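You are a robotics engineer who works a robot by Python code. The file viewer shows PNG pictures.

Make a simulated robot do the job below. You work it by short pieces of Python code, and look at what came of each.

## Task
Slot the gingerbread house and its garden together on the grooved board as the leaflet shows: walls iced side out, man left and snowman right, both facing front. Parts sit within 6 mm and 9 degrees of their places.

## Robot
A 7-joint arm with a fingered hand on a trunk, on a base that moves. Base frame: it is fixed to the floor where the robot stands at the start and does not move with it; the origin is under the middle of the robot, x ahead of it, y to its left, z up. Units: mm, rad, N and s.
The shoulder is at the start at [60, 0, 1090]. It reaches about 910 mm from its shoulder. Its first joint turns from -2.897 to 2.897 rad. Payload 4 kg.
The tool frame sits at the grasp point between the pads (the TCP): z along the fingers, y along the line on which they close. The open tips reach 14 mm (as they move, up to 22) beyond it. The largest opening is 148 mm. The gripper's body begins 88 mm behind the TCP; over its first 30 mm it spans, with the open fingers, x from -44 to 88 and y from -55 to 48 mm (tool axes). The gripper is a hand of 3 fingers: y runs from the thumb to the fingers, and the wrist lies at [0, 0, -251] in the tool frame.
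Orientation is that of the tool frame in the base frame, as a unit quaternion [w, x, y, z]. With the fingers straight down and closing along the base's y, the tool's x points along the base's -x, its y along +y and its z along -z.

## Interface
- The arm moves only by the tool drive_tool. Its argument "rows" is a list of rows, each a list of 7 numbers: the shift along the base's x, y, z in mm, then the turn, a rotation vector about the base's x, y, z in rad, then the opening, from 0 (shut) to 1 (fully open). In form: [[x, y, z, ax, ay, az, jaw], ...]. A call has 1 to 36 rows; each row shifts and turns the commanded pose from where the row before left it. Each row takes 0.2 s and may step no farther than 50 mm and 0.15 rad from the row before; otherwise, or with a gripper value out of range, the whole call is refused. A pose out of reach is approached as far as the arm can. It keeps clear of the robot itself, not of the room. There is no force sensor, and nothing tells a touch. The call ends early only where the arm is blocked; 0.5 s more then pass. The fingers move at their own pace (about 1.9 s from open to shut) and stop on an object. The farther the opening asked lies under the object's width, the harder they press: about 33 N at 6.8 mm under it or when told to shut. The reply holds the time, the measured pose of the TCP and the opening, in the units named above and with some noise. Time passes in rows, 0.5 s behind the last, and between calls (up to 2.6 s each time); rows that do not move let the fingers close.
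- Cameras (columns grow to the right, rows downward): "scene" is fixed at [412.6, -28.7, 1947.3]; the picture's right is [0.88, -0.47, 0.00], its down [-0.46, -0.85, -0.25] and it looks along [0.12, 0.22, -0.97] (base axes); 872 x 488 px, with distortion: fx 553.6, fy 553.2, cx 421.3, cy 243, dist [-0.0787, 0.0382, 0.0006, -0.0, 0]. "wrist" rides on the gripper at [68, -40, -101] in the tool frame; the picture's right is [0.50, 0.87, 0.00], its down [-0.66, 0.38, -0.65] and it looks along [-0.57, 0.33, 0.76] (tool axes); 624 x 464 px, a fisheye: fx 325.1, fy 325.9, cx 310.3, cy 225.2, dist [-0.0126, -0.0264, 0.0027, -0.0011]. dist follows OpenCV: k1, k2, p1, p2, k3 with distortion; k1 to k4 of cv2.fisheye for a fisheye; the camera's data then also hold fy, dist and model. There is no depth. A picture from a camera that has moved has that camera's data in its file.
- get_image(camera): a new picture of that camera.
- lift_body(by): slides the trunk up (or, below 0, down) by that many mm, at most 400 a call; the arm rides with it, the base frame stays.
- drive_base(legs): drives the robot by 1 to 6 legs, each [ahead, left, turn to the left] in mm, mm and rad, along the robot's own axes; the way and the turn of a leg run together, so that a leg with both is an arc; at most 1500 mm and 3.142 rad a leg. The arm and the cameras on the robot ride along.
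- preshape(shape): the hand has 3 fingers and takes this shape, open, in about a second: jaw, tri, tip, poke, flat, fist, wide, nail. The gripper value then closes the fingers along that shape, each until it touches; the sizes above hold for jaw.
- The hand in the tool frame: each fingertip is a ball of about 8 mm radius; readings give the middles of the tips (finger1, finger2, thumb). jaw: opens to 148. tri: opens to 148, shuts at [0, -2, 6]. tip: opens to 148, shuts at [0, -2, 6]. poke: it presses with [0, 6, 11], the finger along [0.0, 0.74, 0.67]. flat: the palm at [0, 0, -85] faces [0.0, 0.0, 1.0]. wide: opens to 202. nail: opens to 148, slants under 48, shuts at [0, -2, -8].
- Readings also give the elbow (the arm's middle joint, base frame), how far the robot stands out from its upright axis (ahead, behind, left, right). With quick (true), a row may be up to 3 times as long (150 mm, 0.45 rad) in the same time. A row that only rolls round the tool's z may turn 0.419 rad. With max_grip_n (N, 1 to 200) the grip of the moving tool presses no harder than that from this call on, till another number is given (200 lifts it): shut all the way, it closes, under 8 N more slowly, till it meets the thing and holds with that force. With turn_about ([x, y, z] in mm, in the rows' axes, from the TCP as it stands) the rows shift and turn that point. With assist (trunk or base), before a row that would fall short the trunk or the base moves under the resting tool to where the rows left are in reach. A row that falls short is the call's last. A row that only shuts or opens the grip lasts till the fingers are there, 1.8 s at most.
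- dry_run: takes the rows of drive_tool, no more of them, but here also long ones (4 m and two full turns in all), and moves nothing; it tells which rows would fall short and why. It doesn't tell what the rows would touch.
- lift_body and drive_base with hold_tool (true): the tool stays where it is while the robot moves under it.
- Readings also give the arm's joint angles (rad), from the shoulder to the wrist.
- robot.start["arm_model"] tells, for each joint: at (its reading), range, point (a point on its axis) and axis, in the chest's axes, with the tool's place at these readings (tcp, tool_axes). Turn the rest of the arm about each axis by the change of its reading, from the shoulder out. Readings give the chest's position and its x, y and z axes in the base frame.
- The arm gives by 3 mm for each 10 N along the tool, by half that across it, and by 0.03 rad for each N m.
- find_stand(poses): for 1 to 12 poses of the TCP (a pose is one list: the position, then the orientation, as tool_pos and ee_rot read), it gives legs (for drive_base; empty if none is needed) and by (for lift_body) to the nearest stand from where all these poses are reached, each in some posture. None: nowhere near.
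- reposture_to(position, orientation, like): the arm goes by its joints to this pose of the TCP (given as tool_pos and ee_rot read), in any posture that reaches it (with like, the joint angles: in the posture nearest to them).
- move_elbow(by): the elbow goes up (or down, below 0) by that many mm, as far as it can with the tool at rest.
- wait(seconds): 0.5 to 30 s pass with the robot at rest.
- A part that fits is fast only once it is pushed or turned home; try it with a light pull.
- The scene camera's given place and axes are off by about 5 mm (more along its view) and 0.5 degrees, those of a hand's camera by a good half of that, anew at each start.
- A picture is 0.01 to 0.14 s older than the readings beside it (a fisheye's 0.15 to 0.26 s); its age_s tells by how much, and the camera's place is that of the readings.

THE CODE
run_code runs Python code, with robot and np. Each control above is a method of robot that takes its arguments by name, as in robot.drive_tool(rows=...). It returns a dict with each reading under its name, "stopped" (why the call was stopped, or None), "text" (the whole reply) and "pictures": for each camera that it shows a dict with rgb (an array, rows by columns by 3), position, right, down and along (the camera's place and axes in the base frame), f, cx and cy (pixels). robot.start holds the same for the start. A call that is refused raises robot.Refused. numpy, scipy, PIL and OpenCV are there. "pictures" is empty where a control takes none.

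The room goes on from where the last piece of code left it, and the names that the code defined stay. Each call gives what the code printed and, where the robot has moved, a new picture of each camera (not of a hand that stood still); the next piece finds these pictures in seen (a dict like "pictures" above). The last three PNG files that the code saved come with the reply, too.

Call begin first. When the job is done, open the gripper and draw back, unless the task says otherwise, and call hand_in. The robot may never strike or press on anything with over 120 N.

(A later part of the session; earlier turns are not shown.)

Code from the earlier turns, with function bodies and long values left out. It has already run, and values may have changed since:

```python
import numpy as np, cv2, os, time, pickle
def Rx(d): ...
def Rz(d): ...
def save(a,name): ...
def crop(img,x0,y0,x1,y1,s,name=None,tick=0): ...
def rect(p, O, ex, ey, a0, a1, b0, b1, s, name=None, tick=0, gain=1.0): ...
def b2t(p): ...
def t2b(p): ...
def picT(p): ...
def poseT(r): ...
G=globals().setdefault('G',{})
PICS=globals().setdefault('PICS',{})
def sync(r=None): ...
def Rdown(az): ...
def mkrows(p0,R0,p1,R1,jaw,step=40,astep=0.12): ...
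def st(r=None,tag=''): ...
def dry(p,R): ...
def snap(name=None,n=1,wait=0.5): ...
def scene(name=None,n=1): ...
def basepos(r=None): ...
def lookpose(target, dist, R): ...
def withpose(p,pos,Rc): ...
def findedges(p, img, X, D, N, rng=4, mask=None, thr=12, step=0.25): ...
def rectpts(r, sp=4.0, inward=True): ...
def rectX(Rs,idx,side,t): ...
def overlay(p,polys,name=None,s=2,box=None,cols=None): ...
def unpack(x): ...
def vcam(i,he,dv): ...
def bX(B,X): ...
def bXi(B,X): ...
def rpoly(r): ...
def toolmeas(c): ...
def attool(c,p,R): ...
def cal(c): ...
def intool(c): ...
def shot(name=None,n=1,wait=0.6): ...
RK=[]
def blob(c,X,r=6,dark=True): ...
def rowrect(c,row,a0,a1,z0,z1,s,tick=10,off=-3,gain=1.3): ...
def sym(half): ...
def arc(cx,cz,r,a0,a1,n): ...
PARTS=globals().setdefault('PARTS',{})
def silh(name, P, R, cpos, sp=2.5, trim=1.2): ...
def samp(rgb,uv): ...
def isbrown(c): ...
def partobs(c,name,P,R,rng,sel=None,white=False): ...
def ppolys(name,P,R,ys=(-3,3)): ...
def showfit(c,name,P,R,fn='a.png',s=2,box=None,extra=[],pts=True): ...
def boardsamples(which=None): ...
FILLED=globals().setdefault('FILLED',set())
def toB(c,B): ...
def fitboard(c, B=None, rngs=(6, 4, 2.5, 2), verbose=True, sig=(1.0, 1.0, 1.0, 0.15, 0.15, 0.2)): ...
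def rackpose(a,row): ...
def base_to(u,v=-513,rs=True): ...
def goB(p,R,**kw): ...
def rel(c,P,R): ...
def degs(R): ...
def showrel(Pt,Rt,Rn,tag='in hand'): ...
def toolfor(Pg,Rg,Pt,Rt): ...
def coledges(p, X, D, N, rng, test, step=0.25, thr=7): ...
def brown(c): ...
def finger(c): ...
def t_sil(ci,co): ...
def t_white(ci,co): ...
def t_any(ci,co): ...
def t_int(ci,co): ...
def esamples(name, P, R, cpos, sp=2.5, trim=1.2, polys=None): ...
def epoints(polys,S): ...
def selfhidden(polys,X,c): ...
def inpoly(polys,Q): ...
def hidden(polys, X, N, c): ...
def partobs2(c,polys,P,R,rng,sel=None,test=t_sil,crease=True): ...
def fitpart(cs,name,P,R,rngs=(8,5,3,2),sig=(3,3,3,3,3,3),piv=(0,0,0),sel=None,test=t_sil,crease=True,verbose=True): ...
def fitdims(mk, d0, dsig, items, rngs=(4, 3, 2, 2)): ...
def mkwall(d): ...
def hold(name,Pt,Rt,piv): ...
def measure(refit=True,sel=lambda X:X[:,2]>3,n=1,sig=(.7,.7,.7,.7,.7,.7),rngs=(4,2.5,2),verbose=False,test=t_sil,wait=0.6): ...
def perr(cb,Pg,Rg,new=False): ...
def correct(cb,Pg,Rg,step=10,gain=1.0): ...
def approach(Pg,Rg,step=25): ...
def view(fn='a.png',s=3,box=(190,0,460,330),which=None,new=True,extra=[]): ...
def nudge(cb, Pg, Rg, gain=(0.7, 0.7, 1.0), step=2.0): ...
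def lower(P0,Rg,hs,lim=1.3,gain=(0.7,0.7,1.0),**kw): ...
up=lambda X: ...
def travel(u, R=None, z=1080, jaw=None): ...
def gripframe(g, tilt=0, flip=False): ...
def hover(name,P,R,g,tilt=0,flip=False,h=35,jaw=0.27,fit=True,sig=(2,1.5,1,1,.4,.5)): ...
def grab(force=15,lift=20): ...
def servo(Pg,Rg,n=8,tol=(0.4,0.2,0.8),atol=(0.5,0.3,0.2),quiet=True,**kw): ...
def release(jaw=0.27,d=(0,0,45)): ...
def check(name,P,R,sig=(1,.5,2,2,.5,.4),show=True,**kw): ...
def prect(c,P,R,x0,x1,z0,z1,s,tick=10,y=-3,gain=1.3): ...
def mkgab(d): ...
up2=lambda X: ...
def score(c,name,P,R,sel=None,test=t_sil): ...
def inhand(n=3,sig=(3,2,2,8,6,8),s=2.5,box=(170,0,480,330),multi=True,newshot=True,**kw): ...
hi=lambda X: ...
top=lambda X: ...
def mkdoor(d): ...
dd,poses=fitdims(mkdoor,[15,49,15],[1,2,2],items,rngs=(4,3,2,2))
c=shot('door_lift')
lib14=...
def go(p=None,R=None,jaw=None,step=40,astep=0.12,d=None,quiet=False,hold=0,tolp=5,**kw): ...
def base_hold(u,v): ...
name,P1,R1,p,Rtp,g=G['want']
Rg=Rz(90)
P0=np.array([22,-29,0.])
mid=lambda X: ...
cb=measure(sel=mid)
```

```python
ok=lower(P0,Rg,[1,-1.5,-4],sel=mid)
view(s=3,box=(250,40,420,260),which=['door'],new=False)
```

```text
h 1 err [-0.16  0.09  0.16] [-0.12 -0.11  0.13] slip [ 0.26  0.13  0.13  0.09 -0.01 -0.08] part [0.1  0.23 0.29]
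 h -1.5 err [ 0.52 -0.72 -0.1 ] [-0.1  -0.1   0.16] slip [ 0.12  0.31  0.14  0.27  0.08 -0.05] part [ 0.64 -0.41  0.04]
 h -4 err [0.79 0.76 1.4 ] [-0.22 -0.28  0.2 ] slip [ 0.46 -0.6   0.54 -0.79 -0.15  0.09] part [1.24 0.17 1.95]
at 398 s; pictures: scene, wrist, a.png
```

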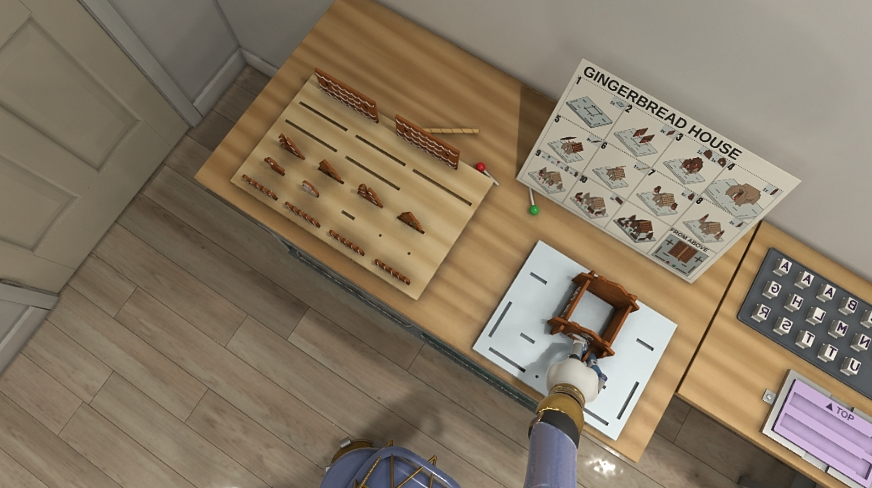

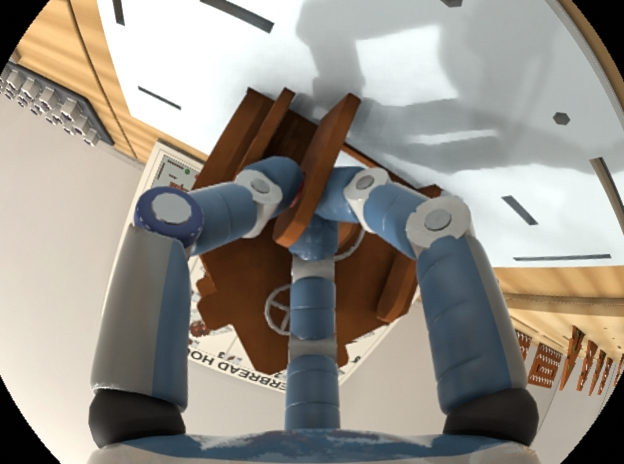

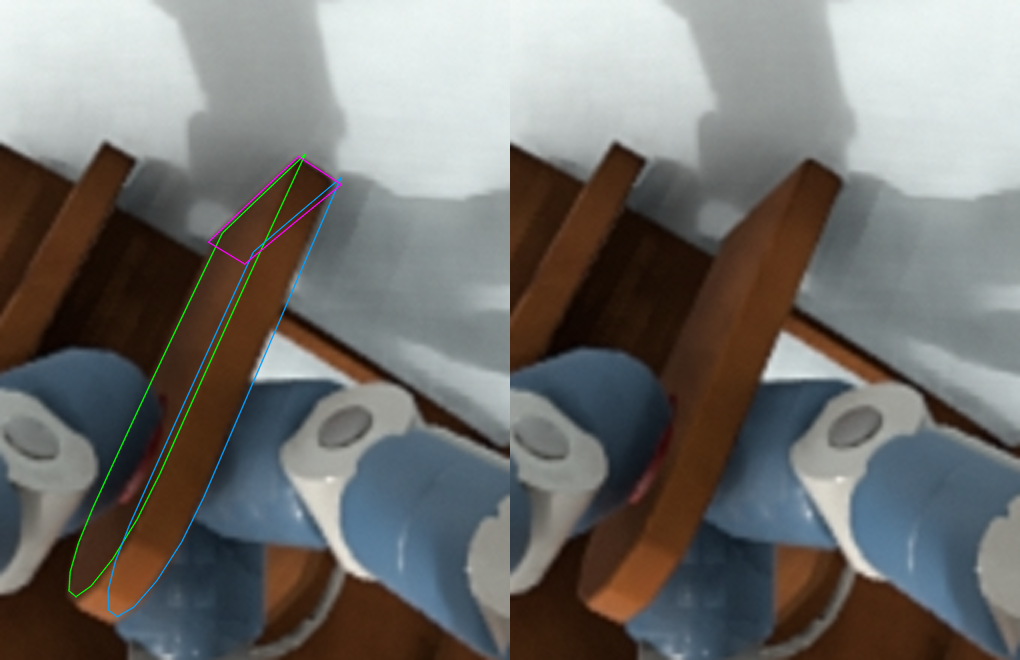

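```python
go(d=[0.4,-1.2,0],quiet=True); cb=measure(sel=mid); print(perr(cb,P0+[0,0,-4],Rg),G['slip'])
go(d=[0,0,-2],quiet=True,step=2); cb=measure(sel=mid); print(perr(cb,P0+[0,0,-6],Rg),G['slip'])
view(s=3,box=(250,40,420,260),which=['door'],new=False)
```

```text
(array([-0.18, -0.19,  1.77]), array([-0.17, -0.26,  0.22])) [ 0.45 -0.07  0.33 -0.28 -0.13 -0.08]
(array([-0.16, -0.76,  3.18]), array([-0.15, -0.01,  0.22])) [ 0.18  0.53  0.32  0.28  0.06 -0.08]
at 400 s; pictures: scene, wrist, a.png
```

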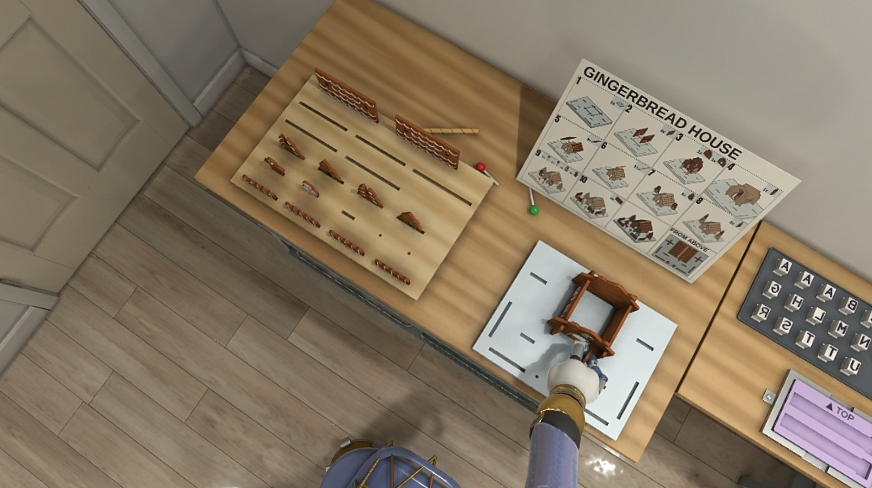

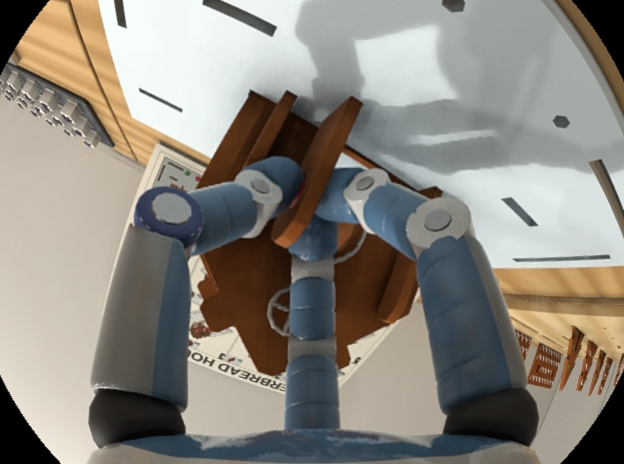

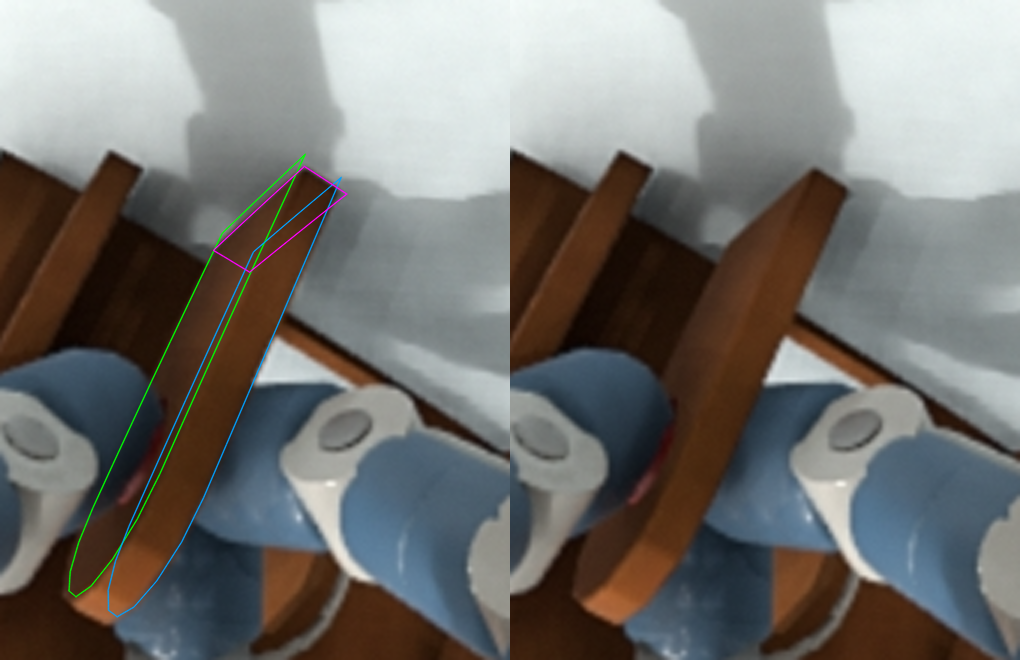

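```python
for i in range(3):
    go(d=[0,0,-3],quiet=True,step=3); cb=measure(sel=up); e,a=perr(cb,P0,Rg); print(e,a,G['slip'],G['c']['tips'].tolist())
    if i==0 and e[2]>-4.5: break
view(s=3,box=(250,40,420,260),which=['door'],new=False)
```

```text
[ 1.01  0.36 -4.58] [-0.23 -0.12  0.3 ] [ 0.25 -0.28  0.33 -0.33 -0.03  0.07] [[4.4, 4.1, 3.7], [-7.5, 4.3, 4.8], [-0.1, -13.3, 6.3]]
[ -1.    -0.22 -12.24] [-0.05  0.35  0.19] [ 0.23 -0.11  0.14  0.22  0.05  0.04] [[4.4, 4.1, 3.7], [-6.2, 3.9, 4.7], [0.6, -11.8, 6.4]]
[ -0.77  -0.12 -15.46] [-0.05  0.34  0.22] [ 0.07 -0.37  0.13 -0.06  0.05 -0.3 ] [[4.4, 4.1, 3.7], [-6.2, 3.9, 4.7], [0.6, -11.8, 6.4]]
at 404 s; pictures: scene, wrist, a.png
```

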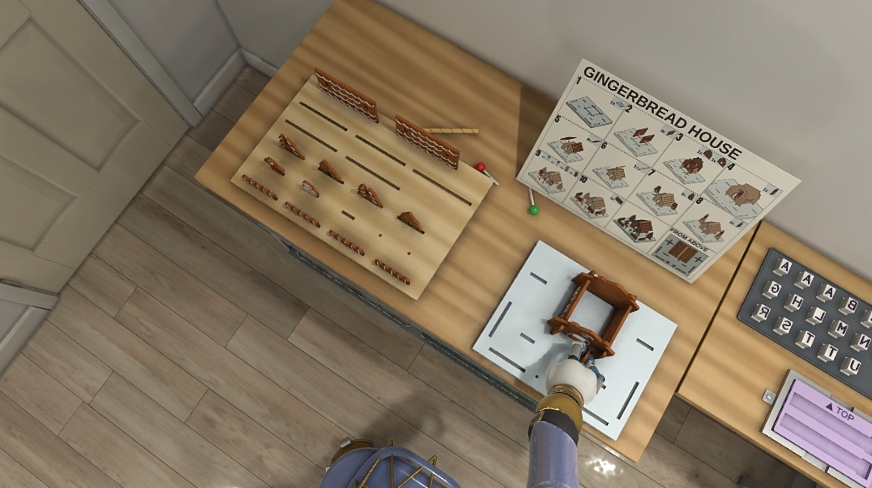

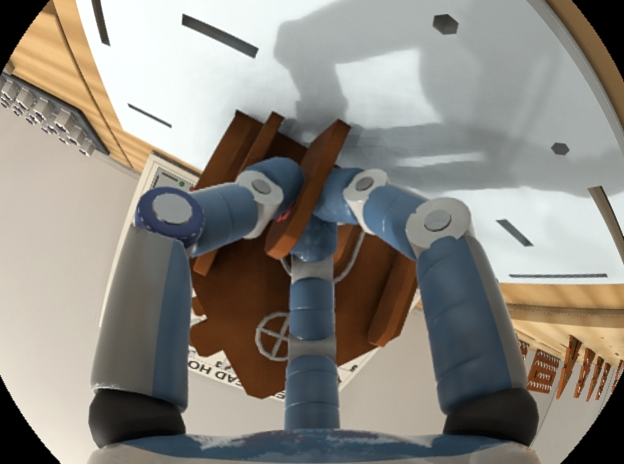

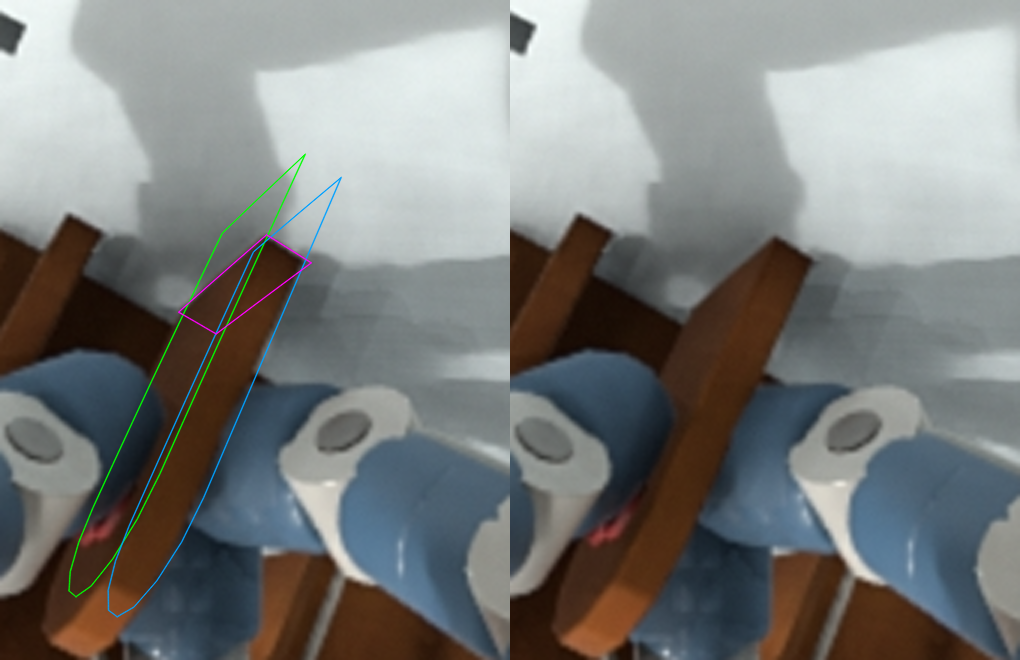

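```python
go(jaw=0.16,quiet=True); go(d=-G['R'][:,2]*35,step=8,quiet=True); go(jaw=0.6,quiet=True); FILLED.add('door')
goB([70,-75,75],Rz(90)@Rtp,quiet=True)
c=shot('door_done',3); cb=fitboard(c)
def prect(c,P,R,x0,x1,z0,z1,s,tick=10,y=-3,gain=1.3): return rect(c,P+R@[0,y,0],R[:,0],R[:,2],x0,x1,z1,z0,s,tick=tick,gain=gain)
a=prect(cb,P0-[0,0,12],Rg,-35,35,0,80,8,gain=1.6); b=prect(RK[1],*rackpose(-33,1),-35,35,0,80,8,gain=1.6); save(np.hstack([a,b]),'a.png')
```

```text
board n 214 in 212 med 0.08 x [-0.58 -0.33 -0.43 -0.   -0.01  0.06] sd [0.1  0.07 0.1 ]
at 409 s; pictures: scene, wrist, a.png
```

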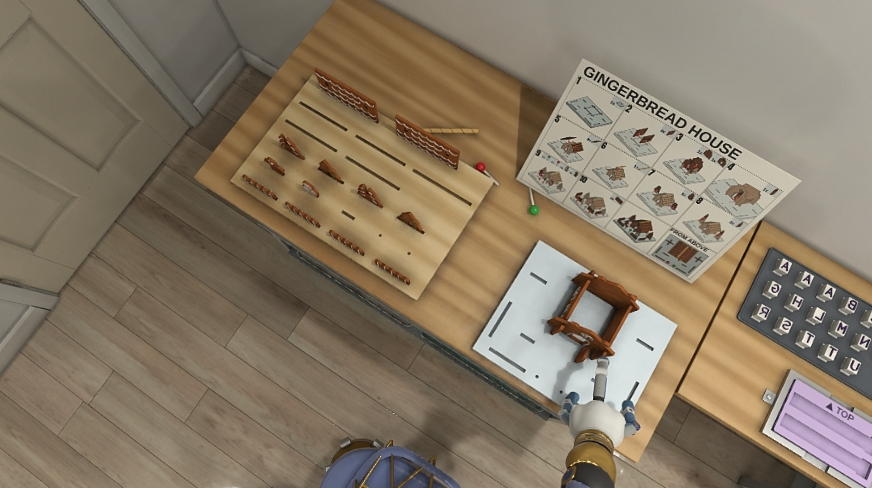

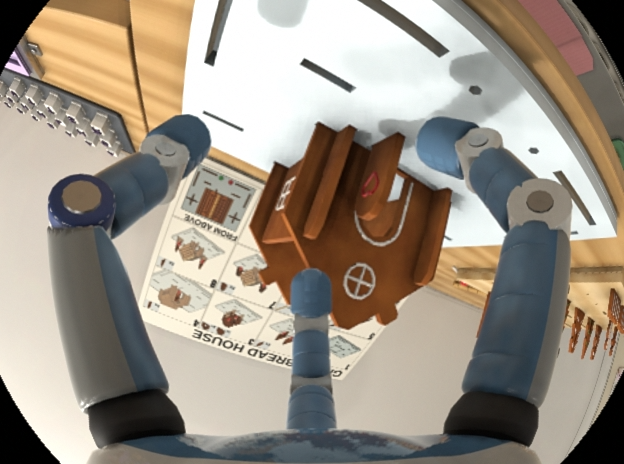

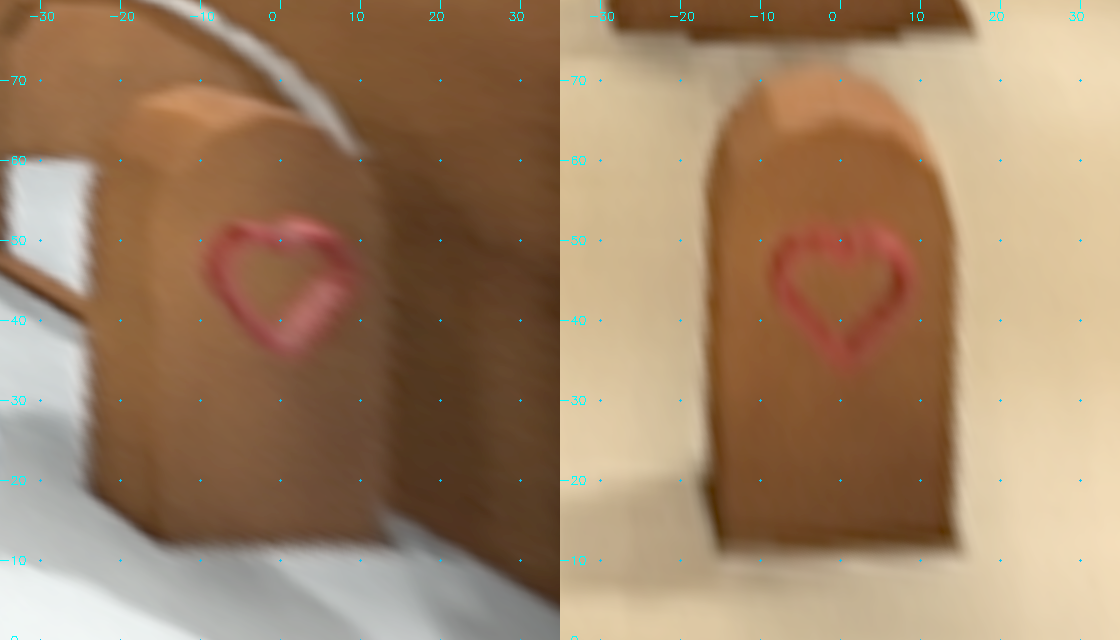

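```python
go(d=[0,0,110],quiet=True); go([60,-90,1070],Rdown(150),jaw=1.0,quiet=True)
base_to(-470,-690); go([-470,-230,1070],quiet=True); base_to(-470,-513)
for i,u in enumerate((-372,-573)):
    go([u,100,1040],Rx(15)@Rdown(150),quiet=True); go([u,100,985],quiet=True); shot('roof%d'%i,3); go([u,100,1030],quiet=True)
def mkroof(d):
    L,H,hw,z0,z1=d
    return [sym([(L,0),(L,H)])]+[np.array([(s*50-hw,z0),(s*50-hw,z1),(s*50+hw,z1),(s*50+hw,z0)]) for s in (-1,1)]
rs=(1.5,1,.5,1,.3,.4)
items=[(PICS['roof0'],*rackpose(27.5,5),rs,up,t_sil),(PICS['roof1'],*rackpose(-173,5),rs,up,t_sil),(RK[3],*rackpose(27.5,5),rs,lambda X:(X[:,2]>14)&((X[:,0]>-30)|(X[:,2]>50)),t_sil)]
dr,poses=fitdims(mkroof,[74,97,4.5,55,72],[2,2,1,2,2],items,rngs=(5,3,2,2)); PARTS['roof']=mkroof(dr)
save(np.hstack([prect(PICS['roof1'],*poses[1],-80,80,5,110,4.2),prect(PICS['roof0'],*poses[0],-80,80,5,110,4.2)]),'a.png')
```

```text
base (array([-465.6 , -691.46]), np.float64(0.0792137877766406)) [-427.26  -91.5  1071.2 ]
base (array([-472.21, -510.36]), np.float64(-0.09267355076260651)) [-475.31  -54.43 1070.  ]
dims [74.84 98.    4.4  52.98 70.99] sd [0.07 0.32 0.05 0.35 0.35] n [198, 211, 182]
[[-0.8  -1.08 -0.77  0.07  0.05 -0.18]
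 [-0.25  0.02  0.73 -0.09 -0.03 -0.02]
 [-0.42 -0.38 -0.09 -0.15  0.04 -0.09]]
at 429 s; pictures: scene, wrist, a.png
```

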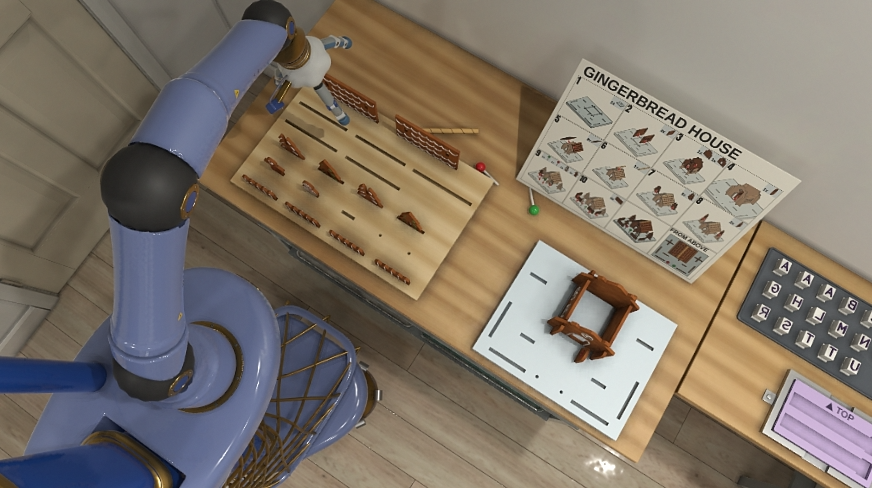

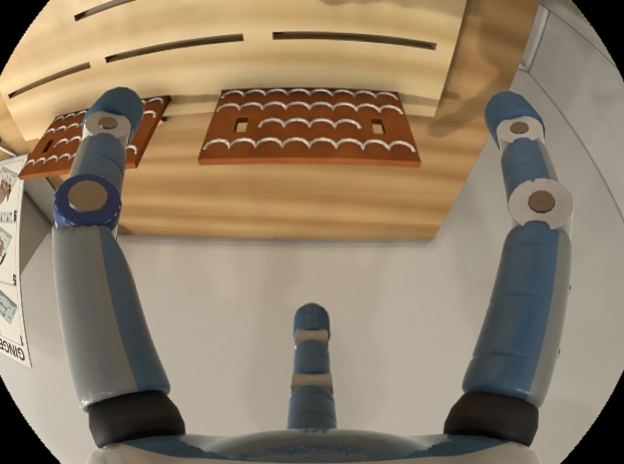

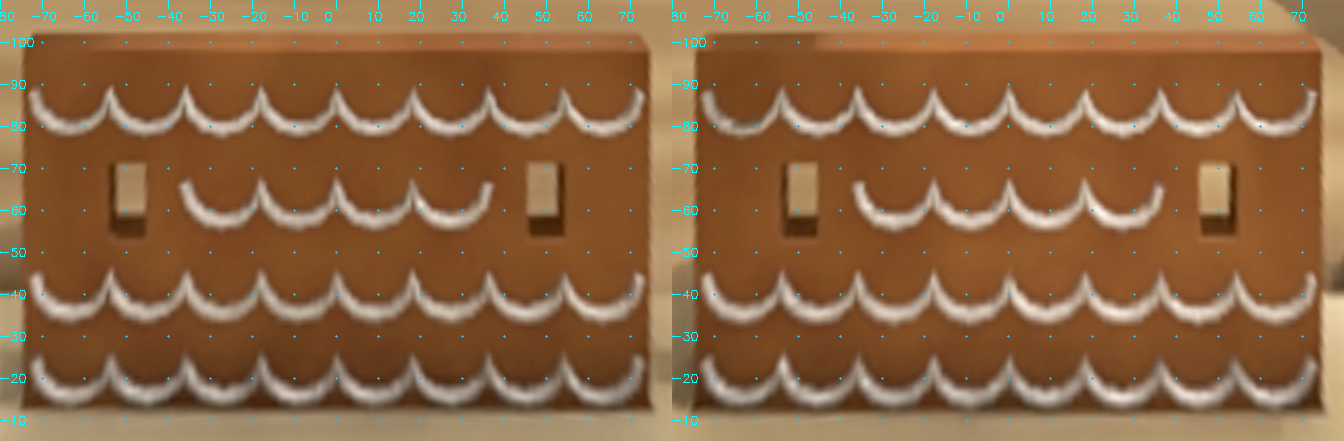

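```python
go([-573,60,1040],Rdown(90),jaw=0.27,quiet=True); base_hold(-540,-513)
c,P1,R1=hover('roof',*rackpose(-173,5),(0,80))
assert np.abs(P1-rackpose(-173,5)[0]).max()<3
grab(force=28); go(d=[0,0,90],quiet=True); c=shot(None,1); G['c']=c; inhand(newshot=False); 
travel(120,z=1100)
a42=np.radians(42)
def roofpose(side,s_top=2.2,lift=0):
    nn=np.array([side*np.sin(a42),0,np.cos(a42)]); dn=np.array([side*np.cos(a42),0,-np.sin(a42)])
    R=np.array([np.cross(-nn,-dn),-nn,-dn]).T
    return np.array([0,45,121.4])+dn*(s_top+98)+nn*(3+lift),R
Pg,Rg=roofpose(-1); print(Pg,Rg)
pt,Rt_=toolfor(Pg,Rg,G['Pt'],G['Rt']); print(pt); print(dry(bX(G['B'],pt),Rt_))
```

```text
base (array([-539.29, -510.21]), np.float64(0.0792137877766406)) [-570.41   61.82 1039.5 ]
fit roof n 157 in 151 med 0.12 x [-0.86 -0.75 -0.15 -0.12  0.1  -0.18] sd [0.07 0.14 0.45 0.19 0.1  0.05]
seen at [-572.27  149.24  847.85] d [-0.92 -0.81 -0.15]
grip 6.8 [[5.7, 3.5, 3.4], [-4.9, 4.1, 5.2], [0.7, -12.3, 5.5]]
6.9 [[5.7, 3.5, 3.4], [-4.9, 4.1, 5.2], [0.7, -12.3, 5.5]]
scores [109, 109, 109, 100, 99, 87]
fit roof n 164 in 160 med 0.10 x [-0.08  0.17 -0.39 -0.09 -0.07 -0.02] sd [0.06 0.09 0.26 0.06 0.07 0.04]
grip point in tool [-0.11 -4.27  2.61] turn [ 0.59 -0.64 -0.07]
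base (array([ 115.73, -516.81]), np.float64(0.021918008263558237)) [ 111.56  -61.54 1099.8 ]
[-76.47  45.    56.58] [[-0.    0.67  0.74]
 [-1.   -0.   -0.  ]
 [ 0.   -0.74  0.67]]
[-12.24  45.08 108.63]
every row is in reach
fingertips at the last pose, as now bent (base frame): [[761.0, -53.0, 962.0], [752.0, -58.0, 962.0], [751.0, -46.0, 973.0]]
at 451 s; pictures: scene, wrist, a.png
```

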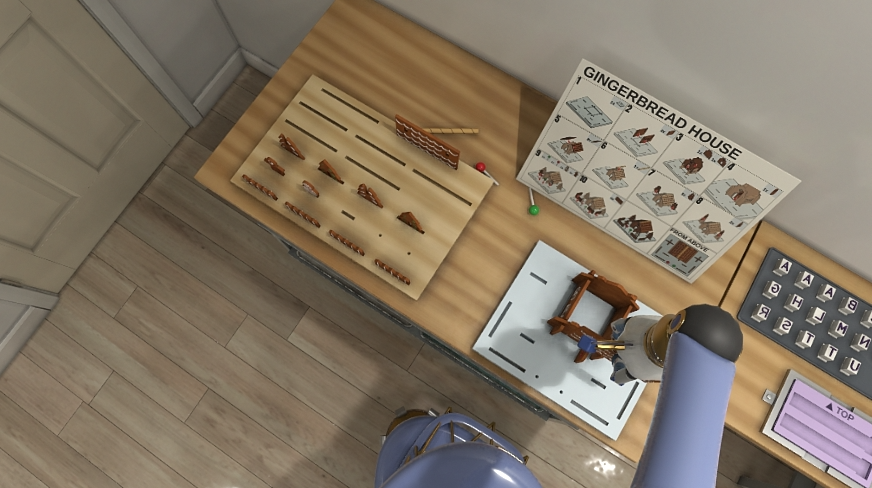

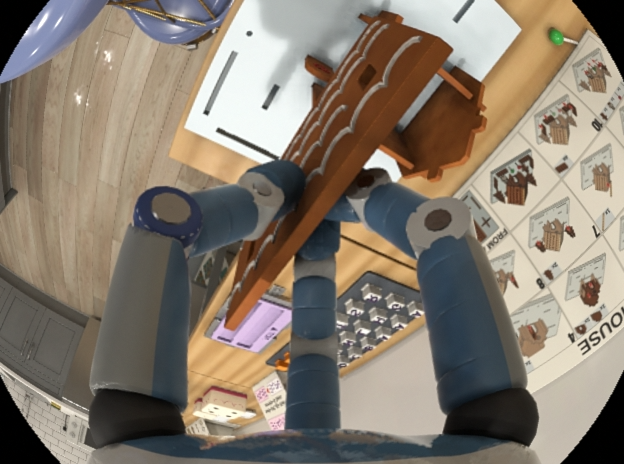

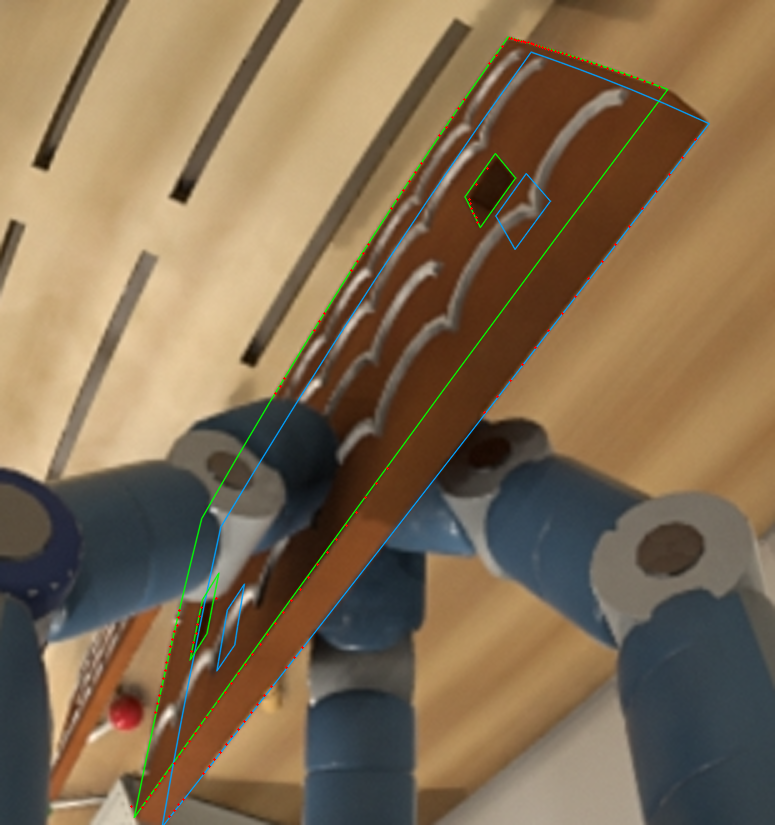

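```python
goB([-10,45,240],Rdown(0),quiet=True)
Pg,Rg=roofpose(-1,lift=45)
pt,Rt_=toolfor(Pg,Rg,G['Pt'],G['Rt']); goB(pt+[0,0,70],Rt_,quiet=True); goB(pt,Rt_,step=25)
for i in range(3):
    cb=measure(sel=None,sig=(1,2,1,4,3,3),rngs=(10,6,3,2),verbose=(i==0),wait=1.0); print(G['r']['clock'],G['slip'],perr(cb,Pg,Rg,True))
view(s=2,box=(170,0,480,340))
```

```text
p [  42.99   18.59 1002.1 ] err [0.23 1.16 0.51] rot [ 0.17  0.35 -0.02] w 7.2 
board n 94 in 91 med 0.05 x [-0.39 -0.99 -0.34  0.05 -0.01 -0.06] sd [0.39 0.31 0.34]
fit roof n 190 in 153 med 0.20 x [-0.12  0.83 -0.22  2.74  0.47  0.04] sd [0.07 0.12 0.34 0.06 0.07 0.04]
458.6 [-0.78  4.65 -0.12  2.74  0.47  0.04] (array([-1.3 ,  4.92, -0.13]), array([2.48, 0.68, 0.14]))
459.6 [-0.78  4.63 -0.08  2.74  0.48  0.04] (array([-1.29,  4.86, -0.12]), array([2.49, 0.69, 0.15]))
460.6 [-0.7   4.45  0.88  2.87  0.52  0.07] (array([-1.21,  4.7 ,  0.86]), array([2.61, 0.73, 0.17]))
at 461 s; pictures: scene, wrist, a.png
```

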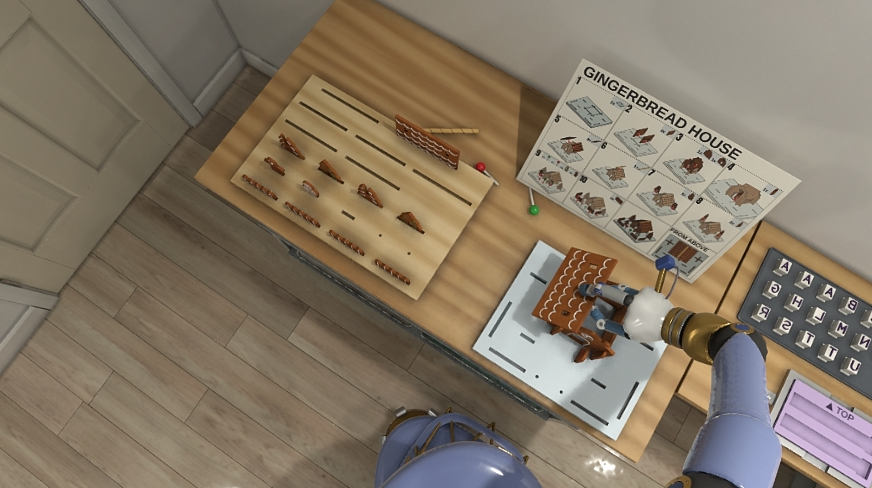

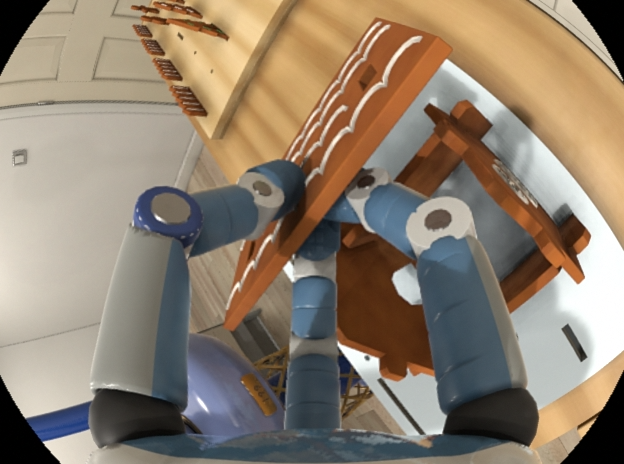

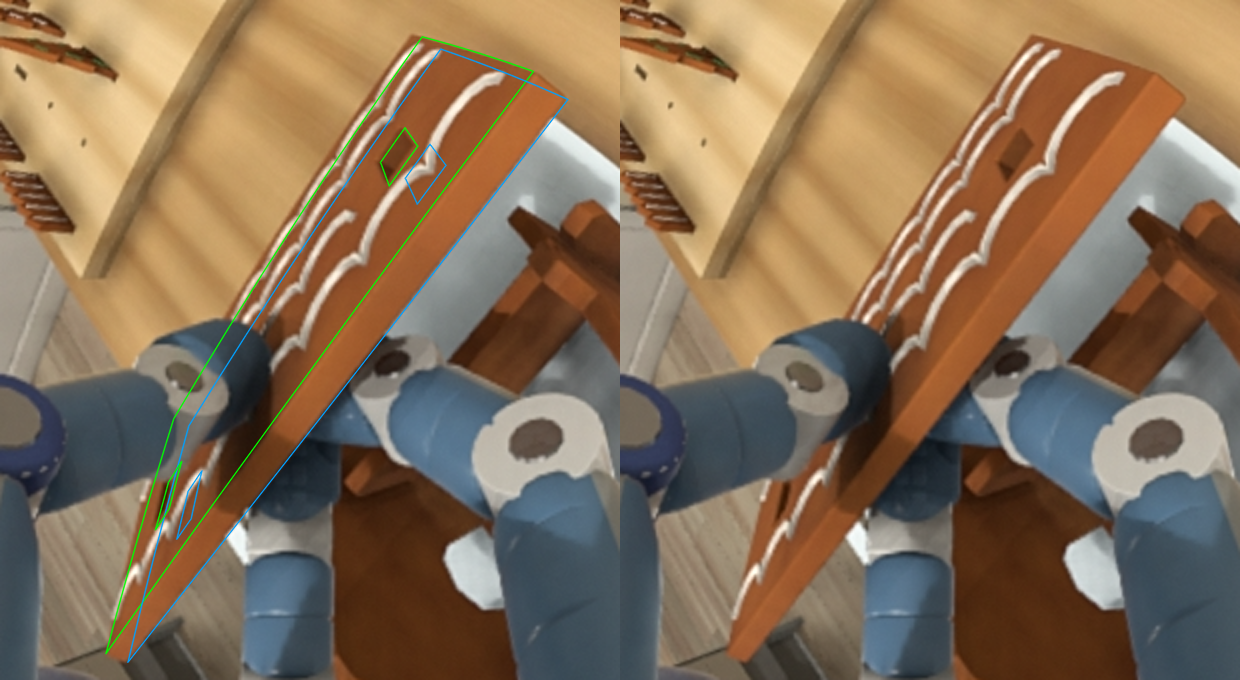

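```python
def t_roof(ci,co): return t_sil(ci,co)&~((co[...,2]>0.74*co[...,0])&(co[...,2]<0.97*co[...,0])&(co[...,0]>170))
for a0 in (0,0.8,1.6):
    R0=G['Rt']@Rx(a0); Pq=G['Pt']+G['Rt']@G['piv']-R0@G['piv']
    Pt,Rt=fitpart(intool(G['c']),'roof',Pq,R0,piv=G['piv'],sig=(1,1,1,2,2,2),rngs=(3,2,2),test=t_roof); print(Pt+Rt@G['piv'],degs(G['Rn'].T@Rt))
    if a0==0.8: keep=(Pt,Rt); showfit(intool(G['c']),'roof',Pt,Rt,s=2.5,box=(200,0,480,340))
```

```text
fit roof n 171 in 168 med 0.11 x [-0.03  0.24 -0.18  0.86 -0.22 -0.26] sd [0.05 0.08 0.22 0.05 0.07 0.04]
[-0.08 -4.03  2.78] [ 1.46 -0.86 -0.32]
fit roof n 171 in 168 med 0.11 x [-0.03  0.24 -0.18  0.06 -0.22 -0.26] sd [0.05 0.07 0.22 0.05 0.07 0.04]
[-0.08 -4.03  2.78] [ 1.46 -0.86 -0.32]
fit roof n 170 in 167 med 0.11 x [-0.03  0.24 -0.19 -0.74 -0.22 -0.25] sd [0.05 0.07 0.23 0.05 0.07 0.04]
[-0.08 -4.03  2.79] [ 1.46 -0.85 -0.32]
at 461 s; pictures: a.png
```

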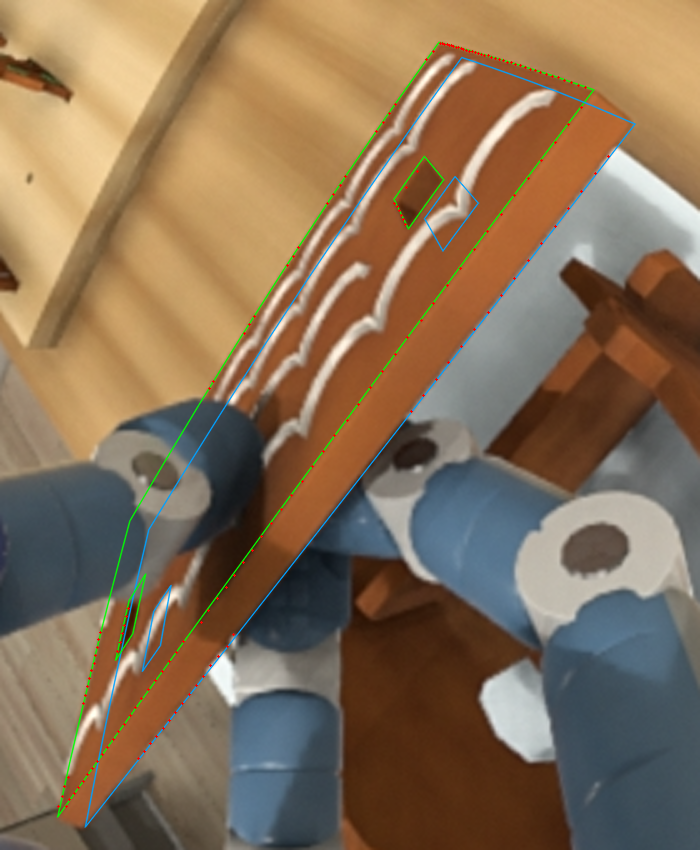

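```python
lib15 = r'''
def handspheres(rt,rf=None):
    rf=rt if rf is None else rf; out=[]
    for nm,az,r in (('th',-90,rt),('f1',30,rf),('f2',150,rf)):
        e=np.array([np.cos(np.radians(az)),np.sin(np.radians(az)),0]); xs=[7,15,30,45,82]
        kn=(np.interp(r,xs,[41.5,47.5,57.7,63,66]),np.interp(r,xs,[-43,-43,-44.7,-46,-48])); ds=(np.interp(r,xs,[20,27.3,40.8,53,78.7]),np.interp(r,xs,[-12,-12,-14,-15,-16]))
        J=[(37,-92,11),(*kn,10.5),(*ds,9.3),(r,6,8)]
        for k in range(3):
            for t in np.linspace(0,1,7):
                q=np.array(J[k])*(1-t)+np.array(J[k+1])*t; out.append((nm+str(k),e*q[0]+[0,0,q[1]],q[2]))
    for z in (-100,-120,-140,-170,-200,-230):
        for a in np.radians(np.arange(0,360,30)): out.append(('palm',np.array([36*np.cos(a),36*np.sin(a),z]),13))
    out.append(('cam',np.array([74,-43,-108.]),19)); out.append(('cam',np.array([55,-32,-140.]),10)); out.append(('wrist',np.array([0,0,-251.]),62))
    return [o[0] for o in out],np.array([o[1] for o in out]),np.array([o[2] for o in out])
def pdist(name,P,R,X):
    Q=(X-P)@R; polys=PARTS[name]; q=Q[:,[0,2]]; d=np.full(len(X),1e9)
    for p in polys:
        for a,b in zip(p,np.roll(p,-1,0)):
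            t=np.clip((q-a)@(b-a)/((b-a)@(b-a)),0,1); d=np.minimum(d,np.linalg.norm(q-a-t[:,None]*(b-a),axis=1))
    d=np.where(inpoly(polys,q),0,d); dy=np.abs(Q[:,1])-3
    return np.where((d==0)&(dy<0),dy,np.hypot(d,np.maximum(dy,0)))
PLACED=globals().setdefault('PLACED',{})
def clearance(p,R,rt,rf=None,objs=None,floor=0,k=3,skip=()):
    objs=PLACED if objs is None else objs; nm,X,r=handspheres(rt,rf); X=X@R.T+p; res=[]
    for key,(name,P,Rp) in objs.items():
        if key in skip: continue
        d=pdist(name,P,Rp,X)-r; i=np.argmin(d); res.append((round(float(d[i]),1),key,nm[i]))
    d=X[:,2]-r-floor; i=np.argmin(d); res.append((round(float(d[i]),1),'floor',nm[i]))
    return sorted(res)[:k]
a42=np.radians(42)
def roofpose(side,s_top=2.2,lift=0):
    nn=np.array([side*np.sin(a42),0,np.cos(a42)]); dn=np.array([side*np.cos(a42),0,-np.sin(a42)])
    R=np.array([np.cross(-nn,-dn),-nn,-dn]).T
    return np.array([0,45,121.4])+dn*(s_top+98)+nn*(3+lift),R
def t_roof(ci,co): return t_sil(ci,co)&~((co[...,2]>0.74*co[...,0])&(co[...,2]<0.97*co[...,0])&(co[...,0]>170))
def measure(refit=True,sel=lambda X:X[:,2]>3,n=1,sig=(.7,.7,.7,.7,.7,.7),rngs=(4,2.5,2),verbose=False,test=t_sil,wait=0.6,minn=60):
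    c=shot(None,n,wait); cb=fitboard(c,verbose=verbose); G['cb']=cb; G['c']=c
    if cb['nin']<minn or np.linalg.norm(cb['bx'][:3])>3.5: print('board fit doubtful',cb['nin'],cb['bx']); raise RuntimeError('board')
    Pt,Rt=G['Pt'],G['Rt']
    if refit:
        Pt,Rt=fitpart(intool(c),G['name'],Pt,Rt,rngs=rngs,sig=sig,piv=G['piv'],sel=sel,test=test,verbose=verbose)
    G['slip']=np.concatenate([(Pt-G['Pt'])@G['Rt'],degs(G['Rt'].T@Rt)]); G['Pt2'],G['Rt2']=Pt,Rt
    return cb
'''
open('lib15.py','w').write(lib15); exec(lib15)
PLACED.update(wallR=('wall',np.array([45,45,-12.]),Rz(90)),wallL=('wall',np.array([-45,45,-12.]),Rz(-90)),gabF=('gable',np.array([0,-5,-12.]),np.eye(3)),gabB=('gable',np.array([0,95,-12.]),Rz(180)),door=('door',np.array([22,-29,-12.]),Rz(90)))
G['Pt'],G['Rt']=keep
pt,Rt_=toolfor(*roofpose(-1),G['Pt'],G['Rt'])
print(clearance(pt,Rt_,12,7),clearance(pt,Rt_,20),clearance(pt-Rt_[:,2]*30,Rt_,20))
kw=dict(sel=None,test=t_roof,rngs=(3,2,2),minn=40)
Pg,Rg=roofpose(-1,lift=15); correct(G['cb'],Pg,Rg); servo(Pg,Rg,tol=(.4,.6,.6),atol=(.5,.4,.4),**kw)
cb=G['cb']
Pb,Rb=fitpart(cb,'gable',*PLACED['gabB'][1:],piv=(0,0,110),sig=(1,1,.7,.7,.3,.4),sel=lambda X:X[:,2]>50,rngs=(4,3,2))
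a=overlay(cb,ppolys('gable',Pb,Rb)+ppolys(*PLACED['gabF']),'a.png',2.5,(250,0,624,420))
```

```text
[(5.8, 'gabF', 'f20'), (7.3, 'gabB', 'f10'), (32.1, 'wallL', 'f22')] [(-1.7, 'gabF', 'f21'), (-0.2, 'gabB', 'f11'), (31.7, 'wallL', 'f22')] [(14.9, 'gabF', 'f21'), (16.4, 'gabB', 'f11'), (42.9, 'wallR', 'f22')]
 servo 3 err [-0.19 -0.14 -0.49] [-0.4   0.14  0.04] slip [ 0.02  0.05  0.19  0.05 -0.03 -0.06] nb 124
fit gable n 54 in 49 med 0.08 x [ 0.66  0.4  -0.48 -0.29 -0.16  0.04] sd [0.32 0.12 0.61 0.21 0.26 0.19]
at 466 s; pictures: scene, wrist, a.png
```

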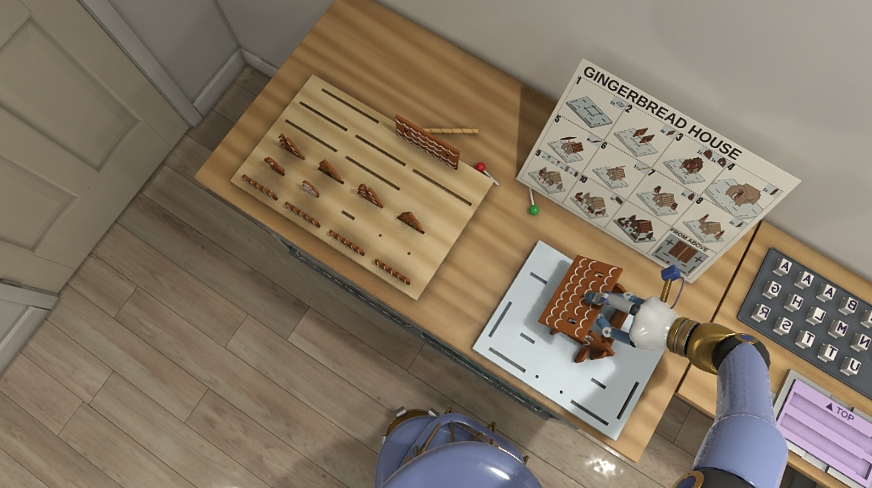

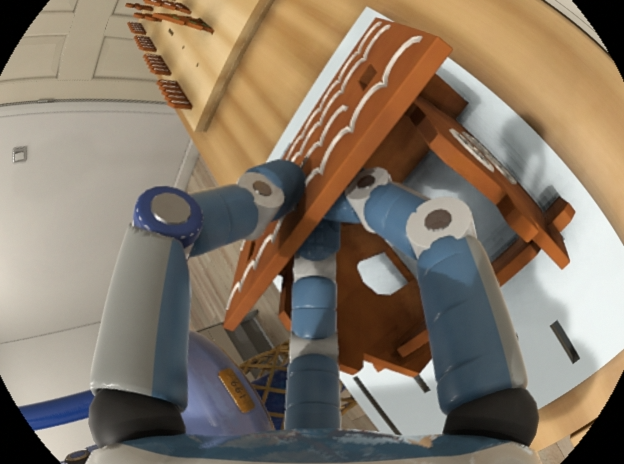

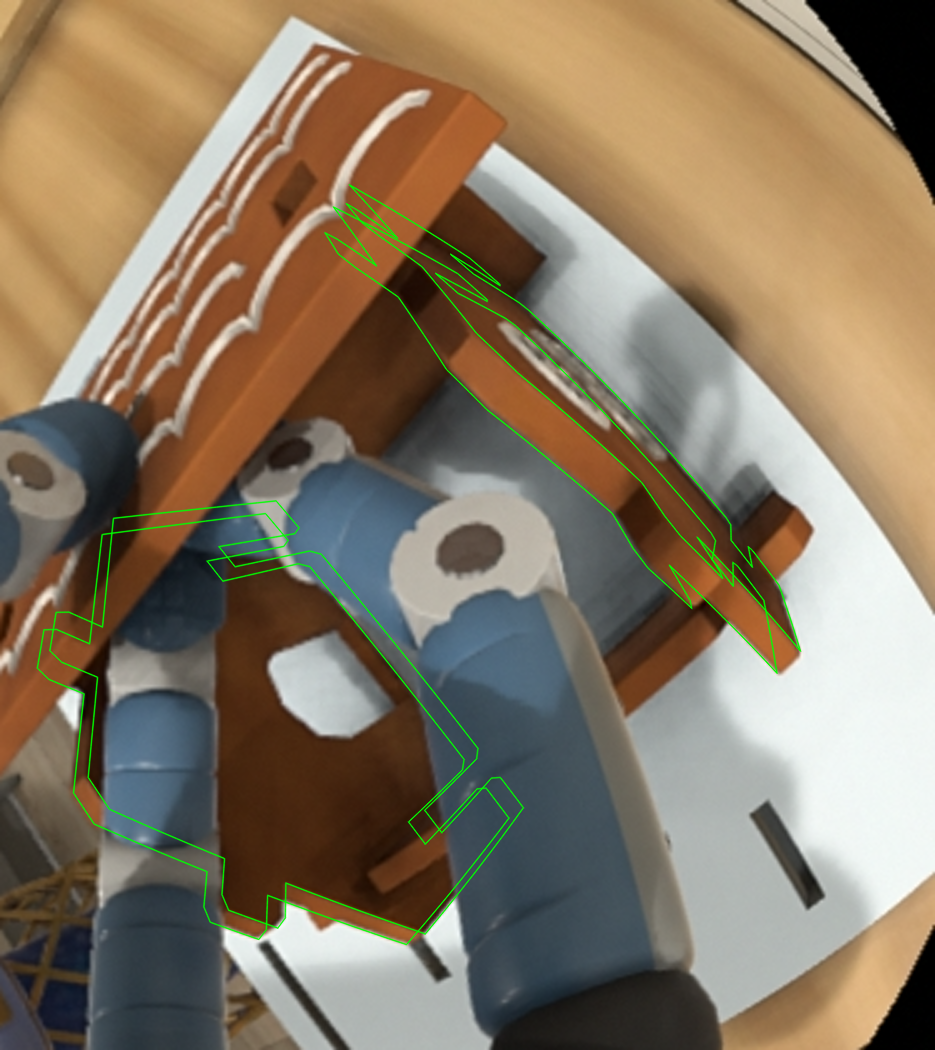

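```python
def seat(side,lifts,**kw):
    for L in lifts:
        Pg,Rg=roofpose(side,lift=L); nudge(G['cb'],Pg,Rg,(0.7,1.0,0.7)); cb=measure(**kw); e,a=perr(cb,Pg,Rg); e2,a2=perr(cb,Pg,Rg,True)
        print(' lift',L,'err',e,a,'slip',G['slip'])
        if e[1]<-1.6 or np.abs(G['slip'][3:]).max()>1.5: print('contact?'); return False
    return True
ok=seat(-1,[12,9.5,7,4,2,0.3],**kw)
view(s=2,box=(200,0,520,340))
```

```text
lift 12 err [ 0.29  0.37 -0.16] [-0.38  0.14  0.06] slip [ 0.02  0.06  0.19  0.06 -0.02 -0.05]
 lift 9.5 err [ 0.14 -0.01 -0.07] [-0.36  0.15  0.08] slip [ 0.02  0.06  0.18  0.05 -0.02 -0.04]
 lift 7 err [-0.03  0.1  -0.21] [-0.37  0.16  0.09] slip [ 0.    0.08  0.26  0.08 -0.   -0.05]
 lift 4 err [-0.37  0.11  0.24] [-0.35  0.16  0.09] slip [-0.    0.06  0.35  0.1   0.01 -0.04]
 lift 2 err [-0.25  0.08  0.33] [-0.37  0.15  0.07] slip [ 0.01  0.07  0.33  0.1   0.01 -0.04]
 lift 0.3 err [ 0.57 -0.72 -0.35] [-0.35  0.14  0.1 ] slip [ 0.04  0.33  0.51  0.42 -0.01 -0.03]
at 473 s; pictures: scene, wrist, a.png
```

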